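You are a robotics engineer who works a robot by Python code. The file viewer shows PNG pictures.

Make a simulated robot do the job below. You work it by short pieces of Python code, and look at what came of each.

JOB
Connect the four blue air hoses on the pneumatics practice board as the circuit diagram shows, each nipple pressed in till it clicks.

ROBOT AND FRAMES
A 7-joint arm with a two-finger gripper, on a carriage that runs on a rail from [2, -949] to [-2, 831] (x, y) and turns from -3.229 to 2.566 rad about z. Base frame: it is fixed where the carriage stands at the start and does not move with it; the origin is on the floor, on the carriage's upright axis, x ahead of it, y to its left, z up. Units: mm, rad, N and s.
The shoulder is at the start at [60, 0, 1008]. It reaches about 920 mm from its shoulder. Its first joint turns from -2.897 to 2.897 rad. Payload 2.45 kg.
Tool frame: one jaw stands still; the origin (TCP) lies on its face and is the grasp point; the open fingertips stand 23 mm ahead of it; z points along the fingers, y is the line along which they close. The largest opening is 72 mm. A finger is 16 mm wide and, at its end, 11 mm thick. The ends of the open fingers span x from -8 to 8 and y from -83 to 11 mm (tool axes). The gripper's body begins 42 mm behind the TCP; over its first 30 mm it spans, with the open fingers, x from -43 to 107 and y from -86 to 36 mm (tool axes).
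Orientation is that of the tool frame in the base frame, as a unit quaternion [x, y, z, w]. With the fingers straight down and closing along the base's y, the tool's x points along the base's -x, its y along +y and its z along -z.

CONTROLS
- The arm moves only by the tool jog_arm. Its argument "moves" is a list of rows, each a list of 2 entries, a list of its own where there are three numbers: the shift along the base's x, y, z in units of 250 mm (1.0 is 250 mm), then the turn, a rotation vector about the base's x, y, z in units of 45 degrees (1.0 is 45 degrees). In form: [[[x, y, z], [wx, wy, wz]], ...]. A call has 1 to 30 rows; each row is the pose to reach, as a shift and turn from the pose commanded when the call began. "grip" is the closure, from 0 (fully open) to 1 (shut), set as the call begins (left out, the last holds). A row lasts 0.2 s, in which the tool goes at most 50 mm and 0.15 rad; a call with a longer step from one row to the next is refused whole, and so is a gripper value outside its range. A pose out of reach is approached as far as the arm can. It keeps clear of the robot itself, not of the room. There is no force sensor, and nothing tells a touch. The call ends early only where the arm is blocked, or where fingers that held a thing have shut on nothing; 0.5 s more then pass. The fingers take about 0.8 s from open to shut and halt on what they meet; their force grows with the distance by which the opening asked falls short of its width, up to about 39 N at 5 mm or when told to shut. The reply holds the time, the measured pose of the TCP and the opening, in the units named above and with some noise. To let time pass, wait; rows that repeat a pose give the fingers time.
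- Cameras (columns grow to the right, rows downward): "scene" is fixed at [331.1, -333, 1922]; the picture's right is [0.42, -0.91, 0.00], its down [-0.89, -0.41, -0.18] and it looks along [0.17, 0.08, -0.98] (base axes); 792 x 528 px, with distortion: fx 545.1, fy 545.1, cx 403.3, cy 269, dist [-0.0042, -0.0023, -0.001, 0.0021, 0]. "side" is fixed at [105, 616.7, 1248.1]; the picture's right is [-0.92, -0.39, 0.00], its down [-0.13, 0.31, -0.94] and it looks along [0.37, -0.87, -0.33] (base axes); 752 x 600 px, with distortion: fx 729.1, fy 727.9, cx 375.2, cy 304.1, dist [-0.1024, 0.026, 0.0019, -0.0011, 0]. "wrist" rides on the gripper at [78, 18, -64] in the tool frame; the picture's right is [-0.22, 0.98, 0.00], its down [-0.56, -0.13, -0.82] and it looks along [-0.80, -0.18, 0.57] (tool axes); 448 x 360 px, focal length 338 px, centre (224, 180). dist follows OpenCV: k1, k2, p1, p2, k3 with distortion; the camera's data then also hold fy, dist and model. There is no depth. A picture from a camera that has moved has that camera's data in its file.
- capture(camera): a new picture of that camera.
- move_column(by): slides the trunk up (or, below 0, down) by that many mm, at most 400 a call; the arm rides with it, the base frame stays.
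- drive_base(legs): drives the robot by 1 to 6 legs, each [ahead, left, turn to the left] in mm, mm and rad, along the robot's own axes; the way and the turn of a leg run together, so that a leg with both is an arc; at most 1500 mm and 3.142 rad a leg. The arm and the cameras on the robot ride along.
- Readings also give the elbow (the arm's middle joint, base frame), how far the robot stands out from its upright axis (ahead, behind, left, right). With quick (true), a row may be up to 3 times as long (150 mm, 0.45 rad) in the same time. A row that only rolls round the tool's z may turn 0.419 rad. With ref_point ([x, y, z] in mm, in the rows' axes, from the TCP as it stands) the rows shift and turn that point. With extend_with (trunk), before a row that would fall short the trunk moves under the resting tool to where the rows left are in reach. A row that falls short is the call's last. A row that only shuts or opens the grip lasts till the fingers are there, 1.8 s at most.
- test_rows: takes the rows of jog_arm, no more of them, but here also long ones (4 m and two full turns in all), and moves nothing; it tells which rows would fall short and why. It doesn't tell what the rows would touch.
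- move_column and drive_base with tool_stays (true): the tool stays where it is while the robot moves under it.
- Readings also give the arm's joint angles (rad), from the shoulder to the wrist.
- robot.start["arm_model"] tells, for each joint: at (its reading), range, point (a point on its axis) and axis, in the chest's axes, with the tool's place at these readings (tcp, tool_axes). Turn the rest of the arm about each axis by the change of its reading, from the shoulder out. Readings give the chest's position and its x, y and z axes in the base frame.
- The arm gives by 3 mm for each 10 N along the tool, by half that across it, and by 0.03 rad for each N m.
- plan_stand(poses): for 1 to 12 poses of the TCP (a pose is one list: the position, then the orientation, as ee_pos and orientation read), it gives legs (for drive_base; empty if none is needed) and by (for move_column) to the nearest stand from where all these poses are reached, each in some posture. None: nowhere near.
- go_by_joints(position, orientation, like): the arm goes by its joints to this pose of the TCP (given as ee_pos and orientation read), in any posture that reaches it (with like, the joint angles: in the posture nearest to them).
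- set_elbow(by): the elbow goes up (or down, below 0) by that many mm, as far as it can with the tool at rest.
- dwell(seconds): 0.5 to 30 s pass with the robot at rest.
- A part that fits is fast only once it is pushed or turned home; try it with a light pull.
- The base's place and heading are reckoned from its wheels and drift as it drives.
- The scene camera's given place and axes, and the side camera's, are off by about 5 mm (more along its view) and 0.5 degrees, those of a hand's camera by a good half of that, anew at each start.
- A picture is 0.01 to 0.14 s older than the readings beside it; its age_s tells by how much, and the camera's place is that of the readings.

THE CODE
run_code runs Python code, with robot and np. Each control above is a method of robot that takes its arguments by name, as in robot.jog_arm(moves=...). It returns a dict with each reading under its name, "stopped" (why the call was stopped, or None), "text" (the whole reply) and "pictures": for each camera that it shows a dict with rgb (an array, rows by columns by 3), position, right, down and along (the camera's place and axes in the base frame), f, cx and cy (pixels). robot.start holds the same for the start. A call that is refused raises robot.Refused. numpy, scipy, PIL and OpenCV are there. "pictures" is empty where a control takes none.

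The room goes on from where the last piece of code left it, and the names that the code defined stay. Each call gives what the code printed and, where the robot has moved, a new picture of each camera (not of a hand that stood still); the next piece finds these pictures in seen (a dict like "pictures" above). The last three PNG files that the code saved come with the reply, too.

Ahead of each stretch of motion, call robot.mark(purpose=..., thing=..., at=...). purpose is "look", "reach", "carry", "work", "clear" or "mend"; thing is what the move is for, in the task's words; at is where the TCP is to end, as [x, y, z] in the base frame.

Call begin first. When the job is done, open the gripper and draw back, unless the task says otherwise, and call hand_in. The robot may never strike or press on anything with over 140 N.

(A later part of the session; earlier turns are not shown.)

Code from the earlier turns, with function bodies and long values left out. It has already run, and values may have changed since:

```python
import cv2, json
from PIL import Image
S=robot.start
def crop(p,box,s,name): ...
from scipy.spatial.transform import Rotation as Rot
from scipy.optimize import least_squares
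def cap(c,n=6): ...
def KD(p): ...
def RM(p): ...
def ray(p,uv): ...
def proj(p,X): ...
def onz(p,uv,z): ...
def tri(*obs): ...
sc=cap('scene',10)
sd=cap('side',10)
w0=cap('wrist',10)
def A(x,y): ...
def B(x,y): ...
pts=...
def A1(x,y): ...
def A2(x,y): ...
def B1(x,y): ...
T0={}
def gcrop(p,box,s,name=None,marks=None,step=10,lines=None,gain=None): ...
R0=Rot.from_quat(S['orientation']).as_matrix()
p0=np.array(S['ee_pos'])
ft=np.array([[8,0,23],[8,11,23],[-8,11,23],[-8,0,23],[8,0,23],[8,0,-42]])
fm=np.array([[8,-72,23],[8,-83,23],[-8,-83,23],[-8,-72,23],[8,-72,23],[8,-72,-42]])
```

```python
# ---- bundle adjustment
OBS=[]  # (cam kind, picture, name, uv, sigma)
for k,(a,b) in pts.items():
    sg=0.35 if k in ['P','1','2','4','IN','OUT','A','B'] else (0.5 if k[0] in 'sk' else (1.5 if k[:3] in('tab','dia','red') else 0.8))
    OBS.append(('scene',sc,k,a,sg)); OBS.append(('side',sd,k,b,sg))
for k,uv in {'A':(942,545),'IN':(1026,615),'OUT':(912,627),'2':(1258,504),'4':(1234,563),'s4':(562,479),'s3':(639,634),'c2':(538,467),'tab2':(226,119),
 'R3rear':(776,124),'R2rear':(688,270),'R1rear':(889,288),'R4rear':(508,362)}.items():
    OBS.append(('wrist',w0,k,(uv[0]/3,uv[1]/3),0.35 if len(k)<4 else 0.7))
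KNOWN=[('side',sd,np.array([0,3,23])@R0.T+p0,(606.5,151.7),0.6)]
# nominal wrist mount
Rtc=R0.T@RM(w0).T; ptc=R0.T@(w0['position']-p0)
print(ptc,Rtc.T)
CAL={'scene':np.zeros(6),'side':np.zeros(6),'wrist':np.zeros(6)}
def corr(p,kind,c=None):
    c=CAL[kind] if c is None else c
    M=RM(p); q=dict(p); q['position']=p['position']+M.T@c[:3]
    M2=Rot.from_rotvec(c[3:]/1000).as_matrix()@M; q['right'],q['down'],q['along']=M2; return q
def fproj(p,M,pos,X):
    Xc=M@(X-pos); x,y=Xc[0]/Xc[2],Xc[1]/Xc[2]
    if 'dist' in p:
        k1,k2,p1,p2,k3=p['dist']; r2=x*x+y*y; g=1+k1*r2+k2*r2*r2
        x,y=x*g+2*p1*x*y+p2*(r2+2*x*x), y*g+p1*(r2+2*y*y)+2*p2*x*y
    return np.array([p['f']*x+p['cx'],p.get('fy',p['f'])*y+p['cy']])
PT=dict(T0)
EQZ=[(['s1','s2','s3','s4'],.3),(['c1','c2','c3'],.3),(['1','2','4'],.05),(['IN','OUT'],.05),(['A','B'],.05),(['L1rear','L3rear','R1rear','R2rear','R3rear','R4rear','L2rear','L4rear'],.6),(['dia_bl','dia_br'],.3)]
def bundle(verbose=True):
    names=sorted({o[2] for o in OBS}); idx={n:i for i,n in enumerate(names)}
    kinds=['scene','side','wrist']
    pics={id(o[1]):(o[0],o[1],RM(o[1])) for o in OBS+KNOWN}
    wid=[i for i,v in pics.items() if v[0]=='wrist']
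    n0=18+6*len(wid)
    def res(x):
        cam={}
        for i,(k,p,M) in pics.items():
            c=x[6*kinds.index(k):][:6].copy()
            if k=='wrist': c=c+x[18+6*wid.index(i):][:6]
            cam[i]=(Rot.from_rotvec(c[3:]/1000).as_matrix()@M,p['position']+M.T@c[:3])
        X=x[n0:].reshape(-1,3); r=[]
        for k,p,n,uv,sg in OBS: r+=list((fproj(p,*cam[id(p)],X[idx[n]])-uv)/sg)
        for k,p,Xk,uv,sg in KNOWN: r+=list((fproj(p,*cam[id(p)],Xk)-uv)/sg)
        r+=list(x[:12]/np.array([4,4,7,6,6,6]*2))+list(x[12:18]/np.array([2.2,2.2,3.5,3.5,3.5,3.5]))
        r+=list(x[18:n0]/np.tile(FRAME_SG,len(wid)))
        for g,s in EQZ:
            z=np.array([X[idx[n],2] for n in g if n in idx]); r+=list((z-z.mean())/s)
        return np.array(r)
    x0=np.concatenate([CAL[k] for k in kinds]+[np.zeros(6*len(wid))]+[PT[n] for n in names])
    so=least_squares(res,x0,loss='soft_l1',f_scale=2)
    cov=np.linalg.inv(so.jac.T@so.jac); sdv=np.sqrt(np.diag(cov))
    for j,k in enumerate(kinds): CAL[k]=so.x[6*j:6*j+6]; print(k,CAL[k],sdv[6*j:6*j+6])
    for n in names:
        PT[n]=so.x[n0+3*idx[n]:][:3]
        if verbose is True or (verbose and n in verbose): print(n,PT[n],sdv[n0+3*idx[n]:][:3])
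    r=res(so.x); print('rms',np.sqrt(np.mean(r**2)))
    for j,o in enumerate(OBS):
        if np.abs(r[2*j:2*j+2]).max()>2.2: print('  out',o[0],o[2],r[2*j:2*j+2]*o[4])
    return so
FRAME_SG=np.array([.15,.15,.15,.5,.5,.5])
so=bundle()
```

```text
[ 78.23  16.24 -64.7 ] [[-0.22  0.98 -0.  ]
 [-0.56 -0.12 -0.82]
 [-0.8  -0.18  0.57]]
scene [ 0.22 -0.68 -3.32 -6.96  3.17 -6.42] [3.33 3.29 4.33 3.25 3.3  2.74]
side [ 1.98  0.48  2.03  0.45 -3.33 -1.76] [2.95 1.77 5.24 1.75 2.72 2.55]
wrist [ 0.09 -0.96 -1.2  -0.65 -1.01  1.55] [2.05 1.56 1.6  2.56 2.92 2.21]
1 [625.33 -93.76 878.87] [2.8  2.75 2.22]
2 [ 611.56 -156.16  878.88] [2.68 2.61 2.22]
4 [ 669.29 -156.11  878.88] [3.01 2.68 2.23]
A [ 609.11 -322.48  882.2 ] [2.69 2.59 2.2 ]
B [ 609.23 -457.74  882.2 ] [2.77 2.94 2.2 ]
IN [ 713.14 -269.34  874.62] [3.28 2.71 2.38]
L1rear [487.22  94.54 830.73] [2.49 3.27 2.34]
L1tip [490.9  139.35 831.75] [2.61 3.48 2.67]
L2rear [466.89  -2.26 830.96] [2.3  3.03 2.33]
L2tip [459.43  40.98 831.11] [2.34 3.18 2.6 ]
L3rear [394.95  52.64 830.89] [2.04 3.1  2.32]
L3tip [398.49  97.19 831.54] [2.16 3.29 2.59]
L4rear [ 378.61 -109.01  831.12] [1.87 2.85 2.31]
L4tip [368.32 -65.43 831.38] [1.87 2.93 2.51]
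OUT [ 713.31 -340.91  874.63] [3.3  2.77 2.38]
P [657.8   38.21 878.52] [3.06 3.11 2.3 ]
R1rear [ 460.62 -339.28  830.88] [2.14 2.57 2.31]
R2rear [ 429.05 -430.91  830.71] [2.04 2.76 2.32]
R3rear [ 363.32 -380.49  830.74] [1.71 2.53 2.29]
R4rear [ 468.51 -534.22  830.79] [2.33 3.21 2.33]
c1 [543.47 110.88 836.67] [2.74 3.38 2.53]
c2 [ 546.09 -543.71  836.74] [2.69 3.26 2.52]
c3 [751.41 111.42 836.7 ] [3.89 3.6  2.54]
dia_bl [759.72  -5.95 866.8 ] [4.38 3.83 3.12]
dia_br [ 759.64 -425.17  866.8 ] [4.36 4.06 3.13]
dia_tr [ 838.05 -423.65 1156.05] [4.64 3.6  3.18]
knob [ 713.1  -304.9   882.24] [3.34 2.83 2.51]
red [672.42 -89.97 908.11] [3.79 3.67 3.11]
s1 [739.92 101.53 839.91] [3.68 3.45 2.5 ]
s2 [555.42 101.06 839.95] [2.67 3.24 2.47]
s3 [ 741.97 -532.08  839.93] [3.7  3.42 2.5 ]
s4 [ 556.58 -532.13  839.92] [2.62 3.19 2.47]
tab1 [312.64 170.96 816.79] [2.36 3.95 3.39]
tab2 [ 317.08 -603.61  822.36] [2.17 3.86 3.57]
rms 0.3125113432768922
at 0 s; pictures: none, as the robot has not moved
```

```python
AM=S['arm_model']; q_at=np.array(AM['at']); RNG=np.array(AM['range'])
def fk(q,chest=np.array([-0.3,0,1008.1]),allp=False):
    R=np.eye(3);t=np.zeros(3);ps=[]
    for i in range(7):
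        a=np.array(AM['axis'][i]);a=a/np.linalg.norm(a);p=np.array(AM['point'][i])
        ps.append(R@p+t+chest)
        Ri=Rot.from_rotvec(a*(q[i]-q_at[i])).as_matrix(); t=t+R@(p-Ri@p); R=R@Ri
    P=R@np.array(AM['tcp'])+t+chest; RR=R@np.array(AM['tool_axes']).T
    return (P,RR,ps) if allp else (P,RR)
def ik(P,R,q0):
    f=lambda q:np.concatenate([(fk(q)[0]-P),300*Rot.from_matrix(fk(q)[1]@R.T).as_rotvec(),3*(q-q0)])
    s=least_squares(f,np.clip(q0,RNG[:,0]+1e-3,RNG[:,1]-1e-3),bounds=(RNG[:,0],RNG[:,1])); return s.x,np.linalg.norm(s.fun[:6])
TH=np.radians(55)
def Rpick(az,th=TH):
    a=np.array([np.cos(az),np.sin(az),0]);Z=np.array([0,0,1.])
    z=np.sin(th)*a-np.cos(th)*Z; x=np.cos(th)*a+np.sin(th)*Z
    return np.array([x,np.cross(z,x),z]).T
def Rins(az,th=TH):
    ph=np.pi/2-th; h=np.array([np.cos(az),np.sin(az),0]);Z=np.array([0,0,1.])
    z=np.sin(ph)*h-np.cos(ph)*Z; x=-np.cos(ph)*h-np.sin(ph)*Z
    return np.array([x,np.cross(z,x),z]).T
CMD={'p':p0.copy(),'R':Rot.from_quat([0,1,0,0]).as_matrix()}
def row(p,R,p_=None,R_=None):
    p_=CMD['p'] if p_ is None else p_; R_=CMD['R'] if R_ is None else R_
    return [((np.array(p)-p_)/250).tolist(),(Rot.from_matrix(R@R_.T).as_rotvec()/(np.pi/4)).tolist()]
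d=np.radians
seq=[((499,95,900),Rpick(d(87))),((499,95,840),Rpick(d(87))),((655,-148,905),Rins(0)),((446,-350,840),Rpick(d(-102))),((700,-261,900),Rins(0)),((700,-332,900),Rins(d(-25))),((462,-545,840),Rpick(d(-87))),((595,-450,910),Rins(0))]
q=np.array(S['joint angles']);pp,RR=p0,R0
for P,R in seq:
    P=np.array(P,float);rv=Rot.from_matrix(R@RR.T).as_rotvec()
    for s in np.linspace(0,1,7)[1:]: q,e=ik(pp+(P-pp)*s,Rot.from_rotvec(rv*s).as_matrix()@RR,q)
    pp,RR=P,R; print(P,q,round(e,2),fk(q,allp=True)[2][3],fk(q,allp=True)[2][5])
print(robot.test_rows(moves=[row(*s) for s in seq[:4]])['text'])
```

```text
[499.  95. 900.] [0.45 0.74 0.43 2.1  0.85 0.9  0.3 ] 0.03 [ 335.86 -117.16 1284.13] [ 491.23  -53.54 1004.22]
[499.  95. 840.] [0.46 0.89 0.43 2.09 0.93 0.81 0.19] 0.0 [ 369.75 -134.19 1236.23] [491.22 -53.52 944.21]
[ 655. -148.  905.] [ 0.49  0.72  0.28  1.81  0.02  0.05 -0.38] 0.02 [ 325.09 -130.12 1288.84] [ 550.81 -148.   1053.74]
[ 446. -350.  840.] [-0.08  1.04 -0.75  1.98 -1.29  0.41 -0.64] 0.07 [ 424.6     4.05 1189.77] [ 477.   -204.53  944.22]
[ 700. -261.  900.] [ 0.66  0.89  0.35  1.46 -0.04  0.32 -0.63] 0.02 [ 335.09 -197.57 1234.6 ] [ 595.82 -261.02 1048.74]
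[ 700. -332.  900.] [ 0.47  0.91 -0.02  1.36  0.08  0.31 -0.26] 0.01 [ 365.28 -157.6  1227.1 ] [ 605.55 -287.97 1048.73]
[ 462. -545.  840.] [ 0.21  1.27 -0.99  1.62 -0.73 -0.13 -1.18] 0.09 [ 437.82 -114.76 1108.23] [ 454.31 -396.51  944.24]
[ 595. -450.  910.] [ 0.98  0.93  0.32  1.32  0.23  0.6  -1.29] 0.02 [ 263.28 -281.61 1221.24] [ 490.82 -450.04 1058.74]
every row is in reach
at 0 s; pictures: scene, wrist, side
```

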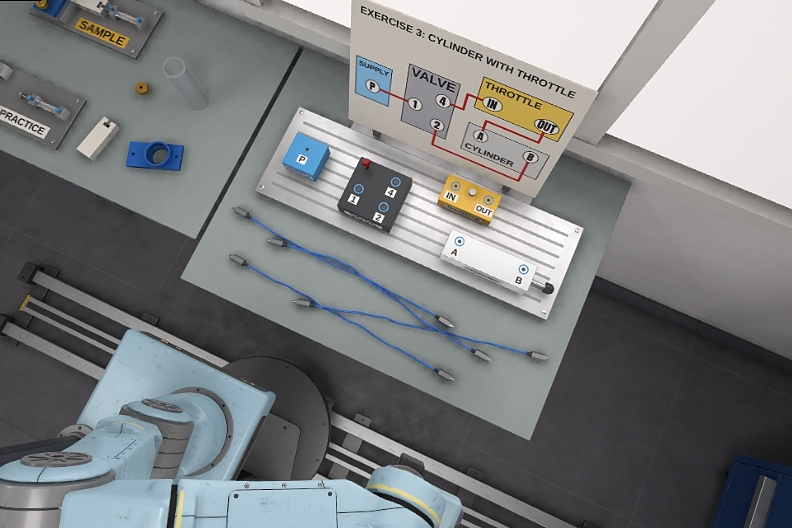

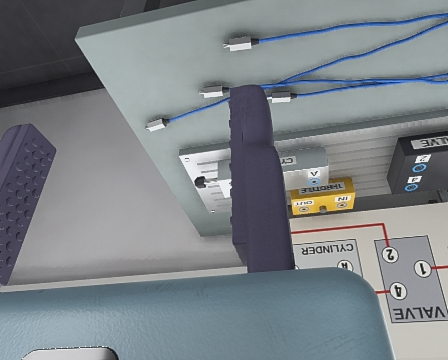

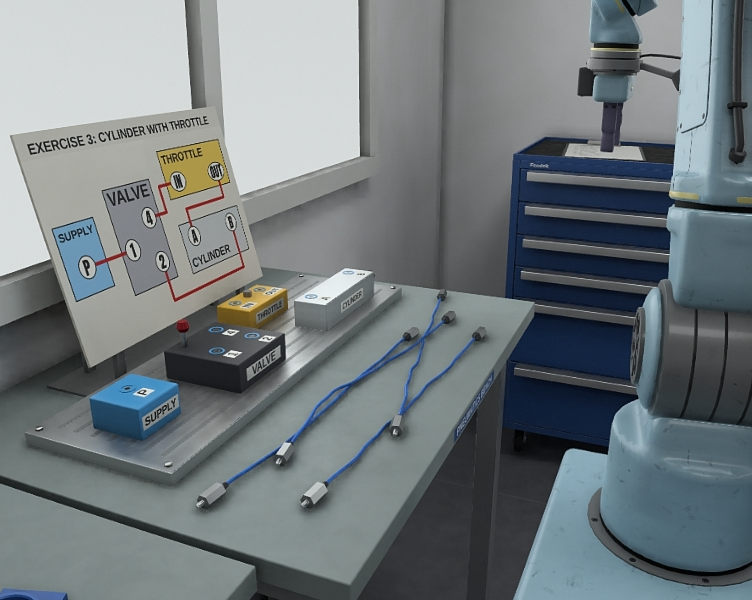

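```python
from scipy.spatial.transform import Slerp
from scipy.ndimage import gaussian_filter1d
def path(wps,v=42,w=0.135,blend=0.35,start=None,ease=True):
    """wps: list of (p,R[,v]) ; returns list of poses, one per row, corners rounded"""
    st=(CMD['p'],CMD['R']) if start is None else start
    W=[st]+list(wps); ts=[0]
    for a,b in zip(W[:-1],W[1:]):
        vv=b[2] if len(b)>2 else v
        ts.append(ts[-1]+max(np.linalg.norm(np.array(b[0],float)-a[0])/vv,Rot.from_matrix(b[1]@a[1].T).magnitude()/w,1e-3))
    ts=np.array(ts);T=ts[-1]; Ps=np.array([x[0] for x in W],float); sl=Slerp(ts,Rot.from_matrix([x[1] for x in W]))
    def at(t):
        h=min(blend*3,t,T-t); tt=np.clip(t+np.linspace(-h,h,21),0,T); wt=np.hanning(23)[1:-1]; wt/=wt.sum()
        return np.array([wt@np.interp(tt,ts,Ps[:,k]) for k in range(3)]),sl(tt).mean(wt).as_matrix()
    n=int(np.ceil(T+(0.9 if ease and T>1.5 else 0)-1e-6)); n=max(n,1); sp=np.ones(n)
    if ease and n>2: sp[0]=.6;sp[-1]=.5
    t=np.cumsum(sp)/sp.sum()*T
    return [at(min(x,T)) for x in t]
LOG=[]
def run(poses,grip=None,quiet=False):
    r=None
    for i in range(0,len(poses),30):
        ch=poses[i:i+30]; kw={} if grip is None else {'grip':grip}
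        r=robot.jog_arm(moves=[row(*x) for x in ch],**kw)
        CMD['p'],CMD['R']=np.array(ch[-1][0],float),ch[-1][1]
        LOG.append((CMD['p'].copy(),CMD['R'].copy(),r))
        Rm=Rot.from_quat(r['orientation']).as_matrix()
        if not quiet or r['stopped']: print('t',r['time_s'],'ee',r['ee_pos'],'err',np.array(r['ee_pos'])-CMD['p'],'rot mrad',1000*Rot.from_matrix(Rm@CMD['R'].T).as_rotvec(),'w',r['grip_width'],'q',r['joint angles'],'stop',r['stopped'])
        if r['stopped']: print(r['text']); break
    return r
def go(wps,grip=None,**k): return run(path(wps,**k),grip)
def G(w): return float(1-w/72)
azL1=np.arctan2(*(PT['L1tip']-PT['L1rear'])[[1,0]]); print(np.degrees(azL1))
pre=(np.array([500,90,895.]),Rpick(azL1))
mid=(np.array([470,-90,1040.]),Rpick(d(68),d(42)))
pp=path([mid,pre]); print(len(pp))
def wcam(p,R):
    M=(R@Rtc).T; return {'position':p+R@ptc,'right':M[0],'down':M[1],'along':M[2],'f':338.4,'cx':224,'cy':180}
for i,(p,R) in enumerate(pp):
    c=wcam(p,R); vis={}
    for k in ['P','1','2','4','IN','OUT','A','B','s1','s2','s4']:
        u=proj(c,PT[k])[0]
        if 0<u[0]<448 and 0<u[1]<275 and not(225<u[0]<290 and u[1]>85): vis[k]=u.round().astype(int).tolist()
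    print(i,p,vis)
print(robot.test_rows(moves=[row(*s) for s in pp])['text'])
```

```text
85.3075024215487
22
0 [ 207.9  -374.78 1139.  ] {'2': [431, 160], '4': [425, 181], 'IN': [354, 204], 'OUT': [314, 211], 'A': [322, 181], 's4': [191, 167]}
1 [ 225.56 -355.59 1132.33] {'4': [446, 171], 'IN': [372, 203], 'OUT': [331, 214], 'A': [333, 182], 's4': [198, 181]}
2 [ 243.22 -336.4  1125.65] {'IN': [391, 201], 'OUT': [349, 216], 'A': [344, 183], 's4': [206, 196]}
3 [ 260.89 -317.21 1118.98] {'IN': [409, 198], 'OUT': [366, 218], 'A': [354, 184], 's4': [214, 211]}
4 [ 278.55 -298.02 1112.31] {'IN': [427, 194], 'OUT': [383, 220], 'A': [364, 186], 's4': [224, 227]}
5 [ 296.21 -278.83 1105.64] {'IN': [445, 191], 'OUT': [402, 222], 'A': [373, 189], 'B': [299, 249]}
6 [ 313.88 -259.63 1098.97] {'OUT': [420, 224], 'A': [382, 193], 'B': [314, 262]}
7 [ 331.54 -240.44 1092.3 ] {'OUT': [440, 226], 'A': [392, 198]}
8 [ 349.2  -221.25 1085.62] {'A': [402, 205]}
9 [ 366.87 -202.06 1078.95] {'A': [415, 214]}
10 [ 384.53 -182.87 1072.28] {'A': [430, 224]}
11 [ 402.19 -163.67 1065.61] {'A': [448, 236]}
12 [ 419.86 -144.48 1058.94] {}
13 [ 437.52 -125.29 1052.27] {}
14 [ 455.16 -106.08 1045.57] {}
15 [ 469.55  -83.54 1033.86] {}
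16 [ 476.15  -53.08 1010.26] {}
17 [481.45 -21.28 984.64] {}
18 [486.75  10.51 959.03] {}
19 [492.05  42.31 933.42] {'s2': [336, 16]}
20 [497.35  74.1  907.81] {'s2': [356, 76]}
21 [500.  90. 895.] {'s2': [366, 111]}
every row is in reach
at 0 s; pictures: scene, wrist, side
```

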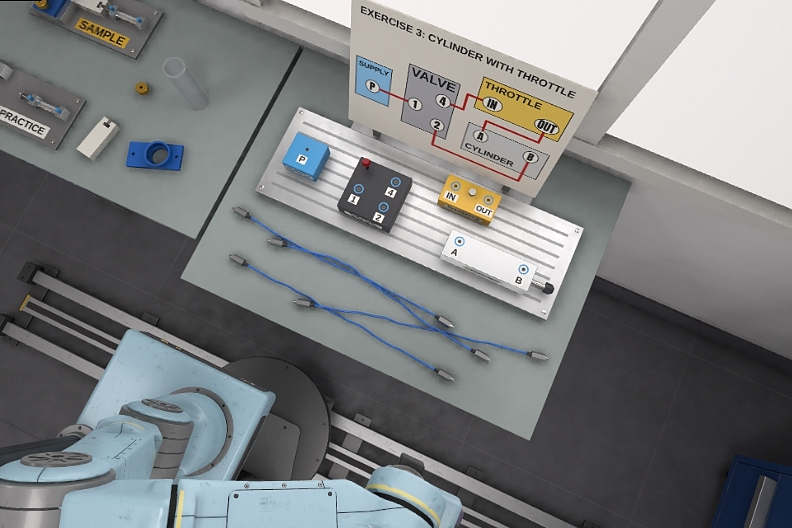

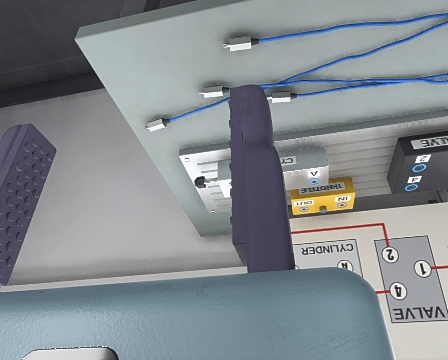

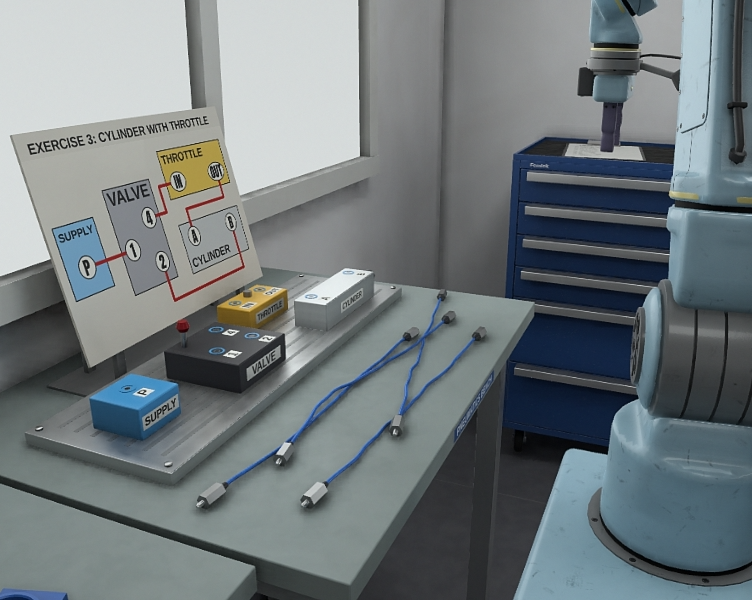

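```python
def visible(p,R,keys=['P','1','2','4','IN','OUT','A','B','s1','s2','s4']):
    c=wcam(p,R); vis={}
    for k in keys:
        u=proj(c,PT[k])[0]
        if (PT[k]-c['position'])@c['along']>0 and 12<u[0]<436 and 12<u[1]<262 and not(215<u[0]<300 and u[1]>75) and not (u[1]>90 and 50<u[0]<150): vis[k]=u.round().astype(int).tolist()
    return vis
ang=lambda a,b:Rot.from_matrix(a@b.T).magnitude()
out=[]
for f in [.55,.65,.75]:
  for dx in [0,30,60]:
    for az in range(10,80,10):
      for th in range(10,55,10):
        p=p0+(pre[0]-p0)*f+[dx,0,10];R=Rpick(d(az),d(th));v=visible(p,R)
        out.append((-len(v),round(ang(R,R0)+ang(R,pre[1])-ang(R0,pre[1]),2),f,dx,az,th,p.round().tolist(),v))
out.sort(key=lambda o:o[0]+8*o[1])
for o in out[:12]: print(o)
```

```text
(0, 0.48, 0.55, 0, 70, 50, [364.0, -124.0, 1017.0], {})
(0, 0.48, 0.55, 30, 70, 50, [394.0, -124.0, 1017.0], {})
(0, 0.48, 0.55, 60, 70, 50, [424.0, -124.0, 1017.0], {})
(0, 0.48, 0.65, 0, 70, 50, [394.0, -77.0, 992.0], {})
(0, 0.48, 0.65, 30, 70, 50, [424.0, -77.0, 992.0], {})
(0, 0.48, 0.65, 60, 70, 50, [454.0, -77.0, 992.0], {})
(0, 0.48, 0.75, 0, 70, 50, [424.0, -29.0, 967.0], {})
(0, 0.48, 0.75, 30, 70, 50, [454.0, -29.0, 967.0], {})
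(0, 0.48, 0.75, 60, 70, 50, [484.0, -29.0, 967.0], {})
(0, 0.52, 0.55, 0, 70, 40, [364.0, -124.0, 1017.0], {})
(0, 0.52, 0.55, 30, 70, 40, [394.0, -124.0, 1017.0], {})
(0, 0.52, 0.55, 60, 70, 40, [424.0, -124.0, 1017.0], {})
at 0 s; pictures: none, as the robot has not moved
```

```python
pp=path([pre]); print(len(pp))
for i,(p,R) in enumerate(pp): print(i,p,visible(p,R))
out=[]
for f in [.65,.75,.85]:
  for dx in [0,30,60]:
    for az in range(90,160,10):
      for th in range(20,55,10):
        p=p0+(pre[0]-p0)*f+[dx,0,30];R=Rpick(d(az),d(th));v=visible(p,R)
        out.append((-len(v),round(ang(R,R0)+ang(R,pre[1])-ang(R0,pre[1]),2),f,dx,az,th,p.round().tolist(),v))
out.sort(key=lambda o:o[0]+8*o[1])
for o in out[:12]: print(o)
```

```text
16
0 [ 209.33 -367.37 1133.15] {'2': [424, 168], '4': [417, 189], 'IN': [347, 211], 'OUT': [308, 217], 'A': [315, 188], 's4': [184, 173]}
1 [ 229.37 -335.83 1116.72] {'2': [429, 170], '4': [427, 193], 'IN': [355, 223], 'OUT': [314, 233], 'A': [315, 202], 's4': [179, 198]}
2 [ 249.42 -304.29 1100.3 ] {'2': [434, 174], '4': [436, 198], 'IN': [363, 236], 'OUT': [321, 250], 'A': [315, 218], 's4': [175, 226]}
3 [ 269.47 -272.75 1083.87] {'IN': [372, 251], 'A': [316, 237], 's4': [174, 256]}
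4 [ 289.51 -241.2  1067.45] {'A': [317, 260]}
5 [ 309.56 -209.66 1051.03] {}
6 [ 329.61 -178.12 1034.6 ] {}
7 [ 349.65 -146.57 1018.18] {}
8 [ 369.7  -115.03 1001.75] {}
9 [389.75 -83.49 985.33] {}
10 [409.79 -51.94 968.91] {}
11 [429.84 -20.4  952.48] {}
12 [449.88  11.14 936.06] {}
13 [469.93  42.69 919.64] {'s2': [404, 26]}
14 [489.98  74.23 903.21] {'s2': [377, 79]}
15 [500.  90. 895.] {'s2': [366, 111]}
(-3, 0.06, 0.65, 60, 130, 20, [454.0, -77.0, 1012.0], {'1': [425, 180], '2': [355, 224], '4': [406, 250]})
(-2, 0.04, 0.65, 30, 150, 20, [424.0, -77.0, 1012.0], {'1': [374, 240], '2': [305, 260]})
(-2, 0.04, 0.85, 30, 150, 20, [485.0, 19.0, 962.0], {'P': [425, 245], 's2': [430, 49]})
(-2, 0.05, 0.65, 30, 140, 20, [424.0, -77.0, 1012.0], {'1': [414, 221], '2': [343, 252]})
(-2, 0.05, 0.65, 60, 140, 20, [454.0, -77.0, 1012.0], {'1': [391, 203], '2': [320, 236]})
(-2, 0.09, 0.85, 60, 150, 30, [515.0, 19.0, 962.0], {'P': [415, 258], 's2': [404, 46]})
(-2, 0.1, 0.75, 60, 120, 20, [484.0, -29.0, 987.0], {'1': [393, 209], '2': [333, 258]})
(-1, 0.03, 0.85, 0, 100, 50, [455.0, 19.0, 962.0], {'s2': [435, 15]})
(-1, 0.03, 0.85, 30, 100, 50, [485.0, 19.0, 962.0], {'s2': [381, 16]})
(-1, 0.03, 0.85, 60, 100, 50, [515.0, 19.0, 962.0], {'s2': [329, 18]})
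(-2, 0.16, 0.75, 60, 110, 20, [484.0, -29.0, 987.0], {'1': [427, 186], '2': [371, 246]})
(-1, 0.04, 0.65, 0, 150, 20, [394.0, -77.0, 1012.0], {'1': [390, 258]})
at 0 s; pictures: none, as the robot has not moved
```

```python
mid=(np.array([462,-75,1010.]),Rpick(d(132),d(16))); print(visible(*mid))
pre=(np.array([501,88,888.]),Rpick(azL1))
robot.mark(purpose='reach',thing='left nipple of the first blue hose',at=[501,100,842])
r=go([mid],grip=G(34)); w1=cap('wrist'); sd1=cap('side'); sc1=cap('scene'); r1=r
r=go([pre]); w2=cap('wrist'); sd2=cap('side'); sc2=cap('scene'); r2=r
for w,(p,R),r in [(w1,mid,r1),(w2,pre,r2)]:
    Rm=Rot.from_quat(r['orientation']).as_matrix()
    print(Rm.T@(w['position']-r['ee_pos']),R.T@(w['position']-p),1000*Rot.from_matrix(Rm.T@RM(w).T@Rtc.T).as_rotvec(), r['pictures']['wrist']['position'] if 'wrist' in r['pictures'] else None,w['position'])
print(r['text'])
gcrop(w1,(0,0,448,360),3,'a.png',step=20,marks=proj(corr(w1,'wrist'),[PT[k] for k in ['1','2','4']]))
gcrop(w2,(0,0,448,360),3,'b.png',step=20,marks=proj(corr(w2,'wrist'),[PT[k] for k in ['s2','c1','L1tip','L1rear','L3tip','L3rear']]))
gcrop(sd2,(150,280,450,530),4.5,'c.png',step=20)
```

```text
{'1': [407, 167], '2': [337, 209], '4': [386, 234]}
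t 2.9 ee [463.8, -74.2, 1008.7] err [ 1.8  0.8 -1.3] rot mrad [ 1.22  5.85 -0.45] w 34.2 q [0.623, 0.41, 0.483, 1.929, -0.363, 1.255, 0.344] stop None
t 5.2 ee [499.5, 88.5, 886.8] err [-1.5  0.5 -1.2] rot mrad [ 3.55  3.1  -0.88] w 34.2 q [0.684, 0.871, 0.728, 2.108, 0.714, 0.653, 0.531] stop None
[ 78.28  17.35 -63.15] [ 77.    19.54 -62.39] [-1.57 -1.63  1.45] None [ 438.5  -19.7 1091.2]
[ 78.73  18.62 -63.46] [ 77.69  17.41 -62.7 ] [-0.67 -0.57  3.83] None [517.8  79.8 987.6]
time_s: 5.2
ee_pos: [499.5, 88.5, 886.8]
orientation: [0.653, 0.6, 0.34, -0.315]
grip_width: 34.2
joint angles: [0.684, 0.871, 0.728, 2.108, 0.714, 0.653, 0.531]
elbow: [330.6, -186.3, 1246.0]
joints allow a turn about the tool's z of: [2.967, -5.236]
trunk travel left (down, up): [-491.0, 99.0]
robot x, y, heading: [2.7, -1.3, 0.001]
stands out: [550.0, 228.0, 1042.0, 1159.0]
chest position: [-0.4, -1.0, 1007.7]
chest axes: [[1.0, 0.0, 0.0001], [0.0, 1.0, -0.0001], [-0.0001, 0.0001, 1.0]]
at 5 s; pictures: scene, wrist, side, a.png, b.png, c.png
```

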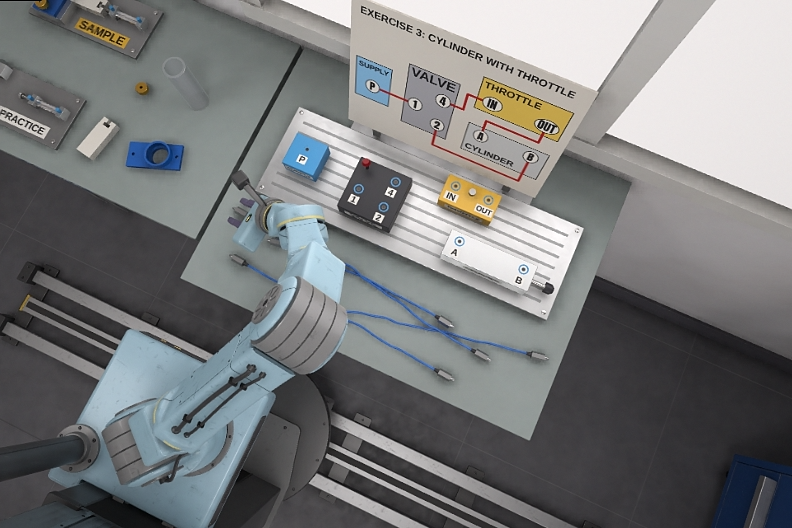

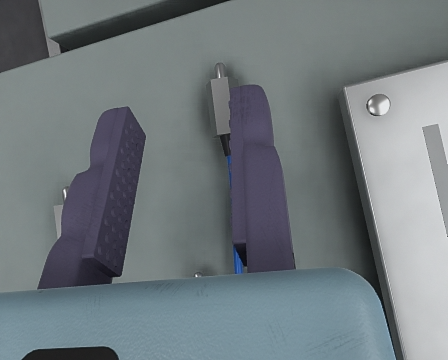

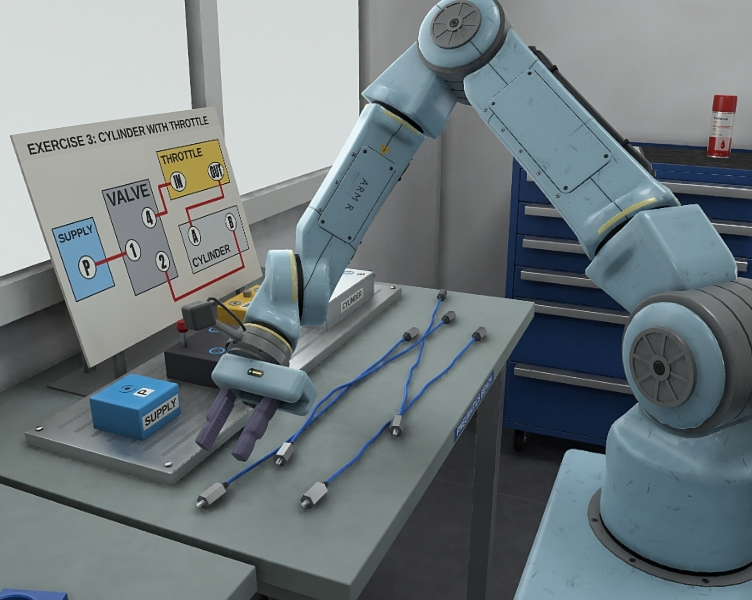

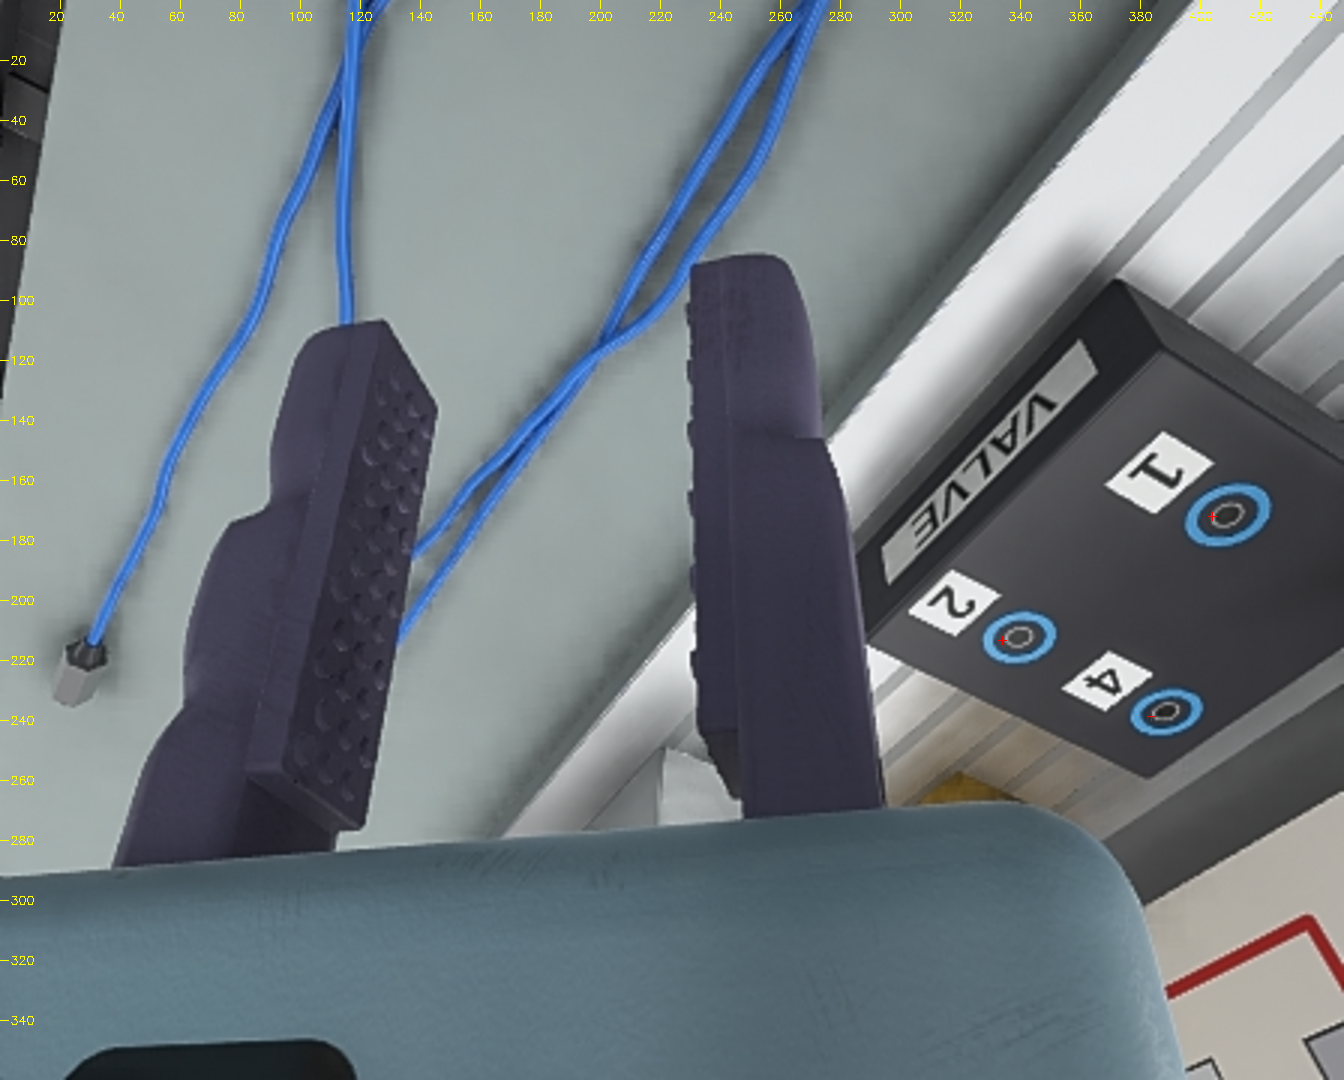

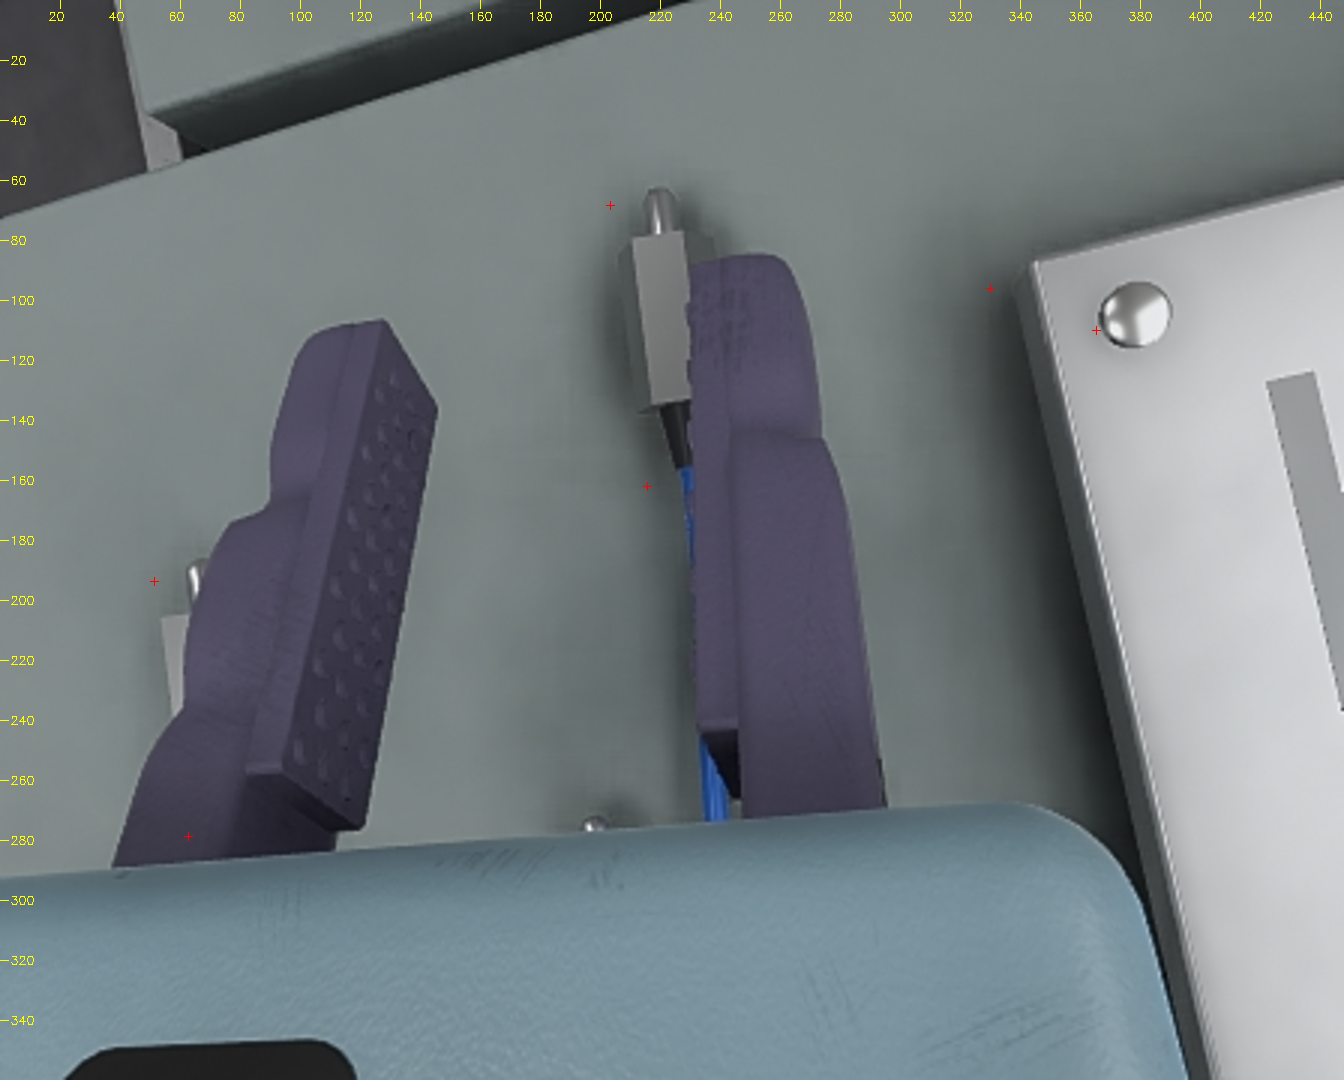

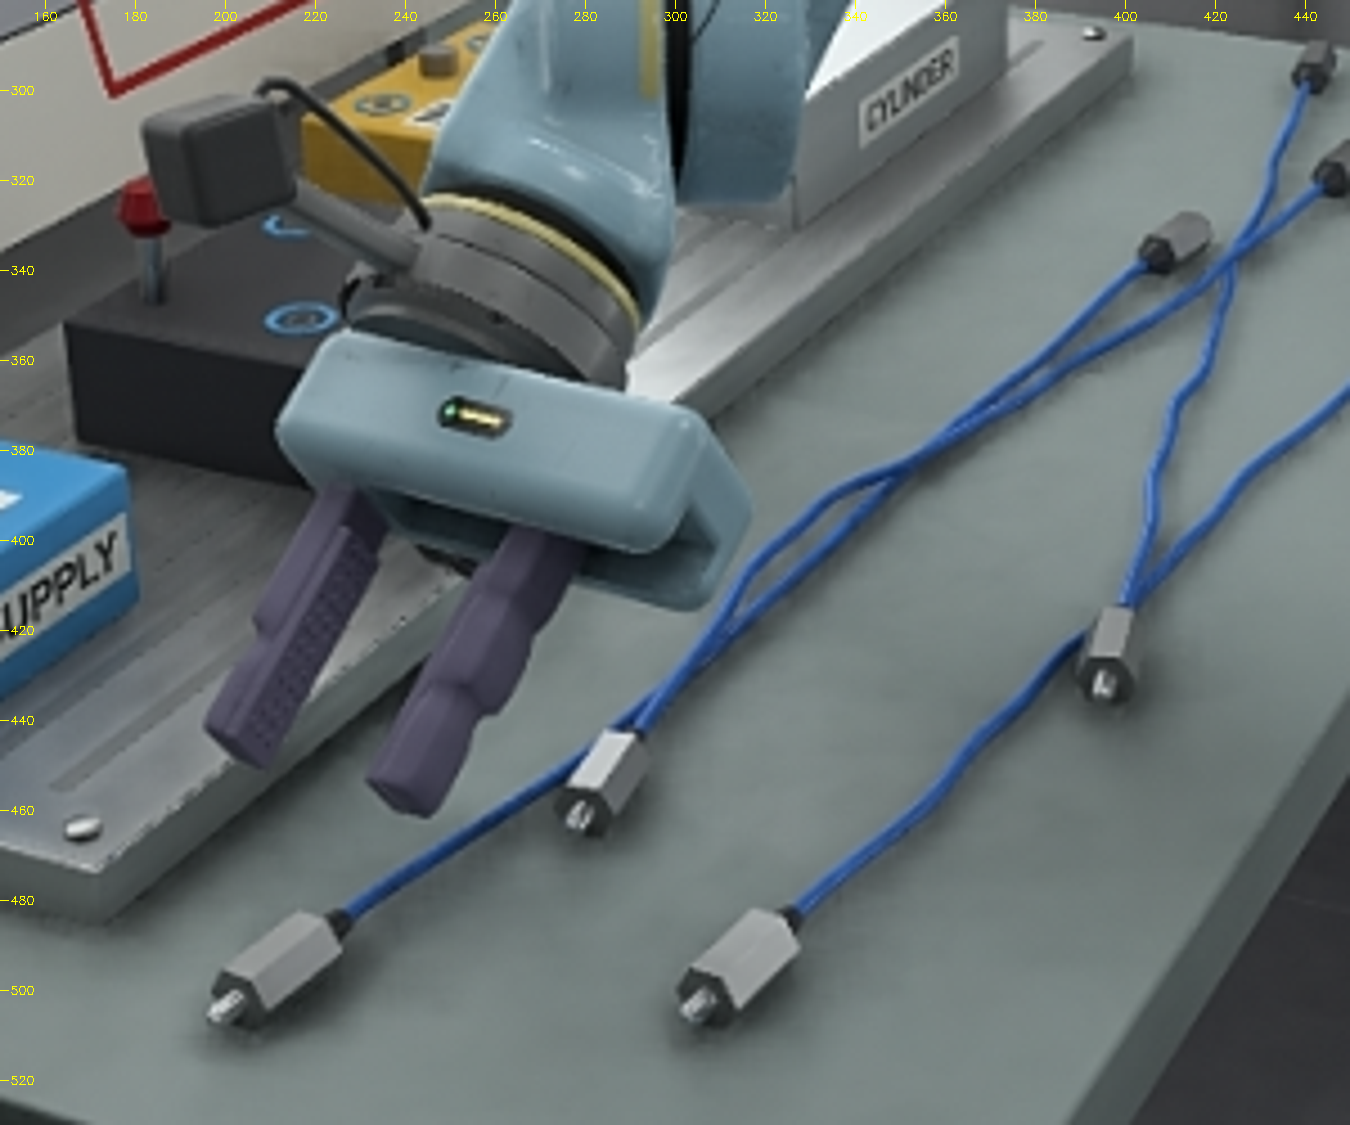

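```python
gcrop(w2,(190,55,270,165),11,'a.png',step=5)
gcrop(sd2,(185,425,265,515),13,'b.png',step=5)
gcrop(w1,(320,150,430,250),11,'c.png',step=5)
```

```text
at 5 s; pictures: a.png, b.png, c.png
```

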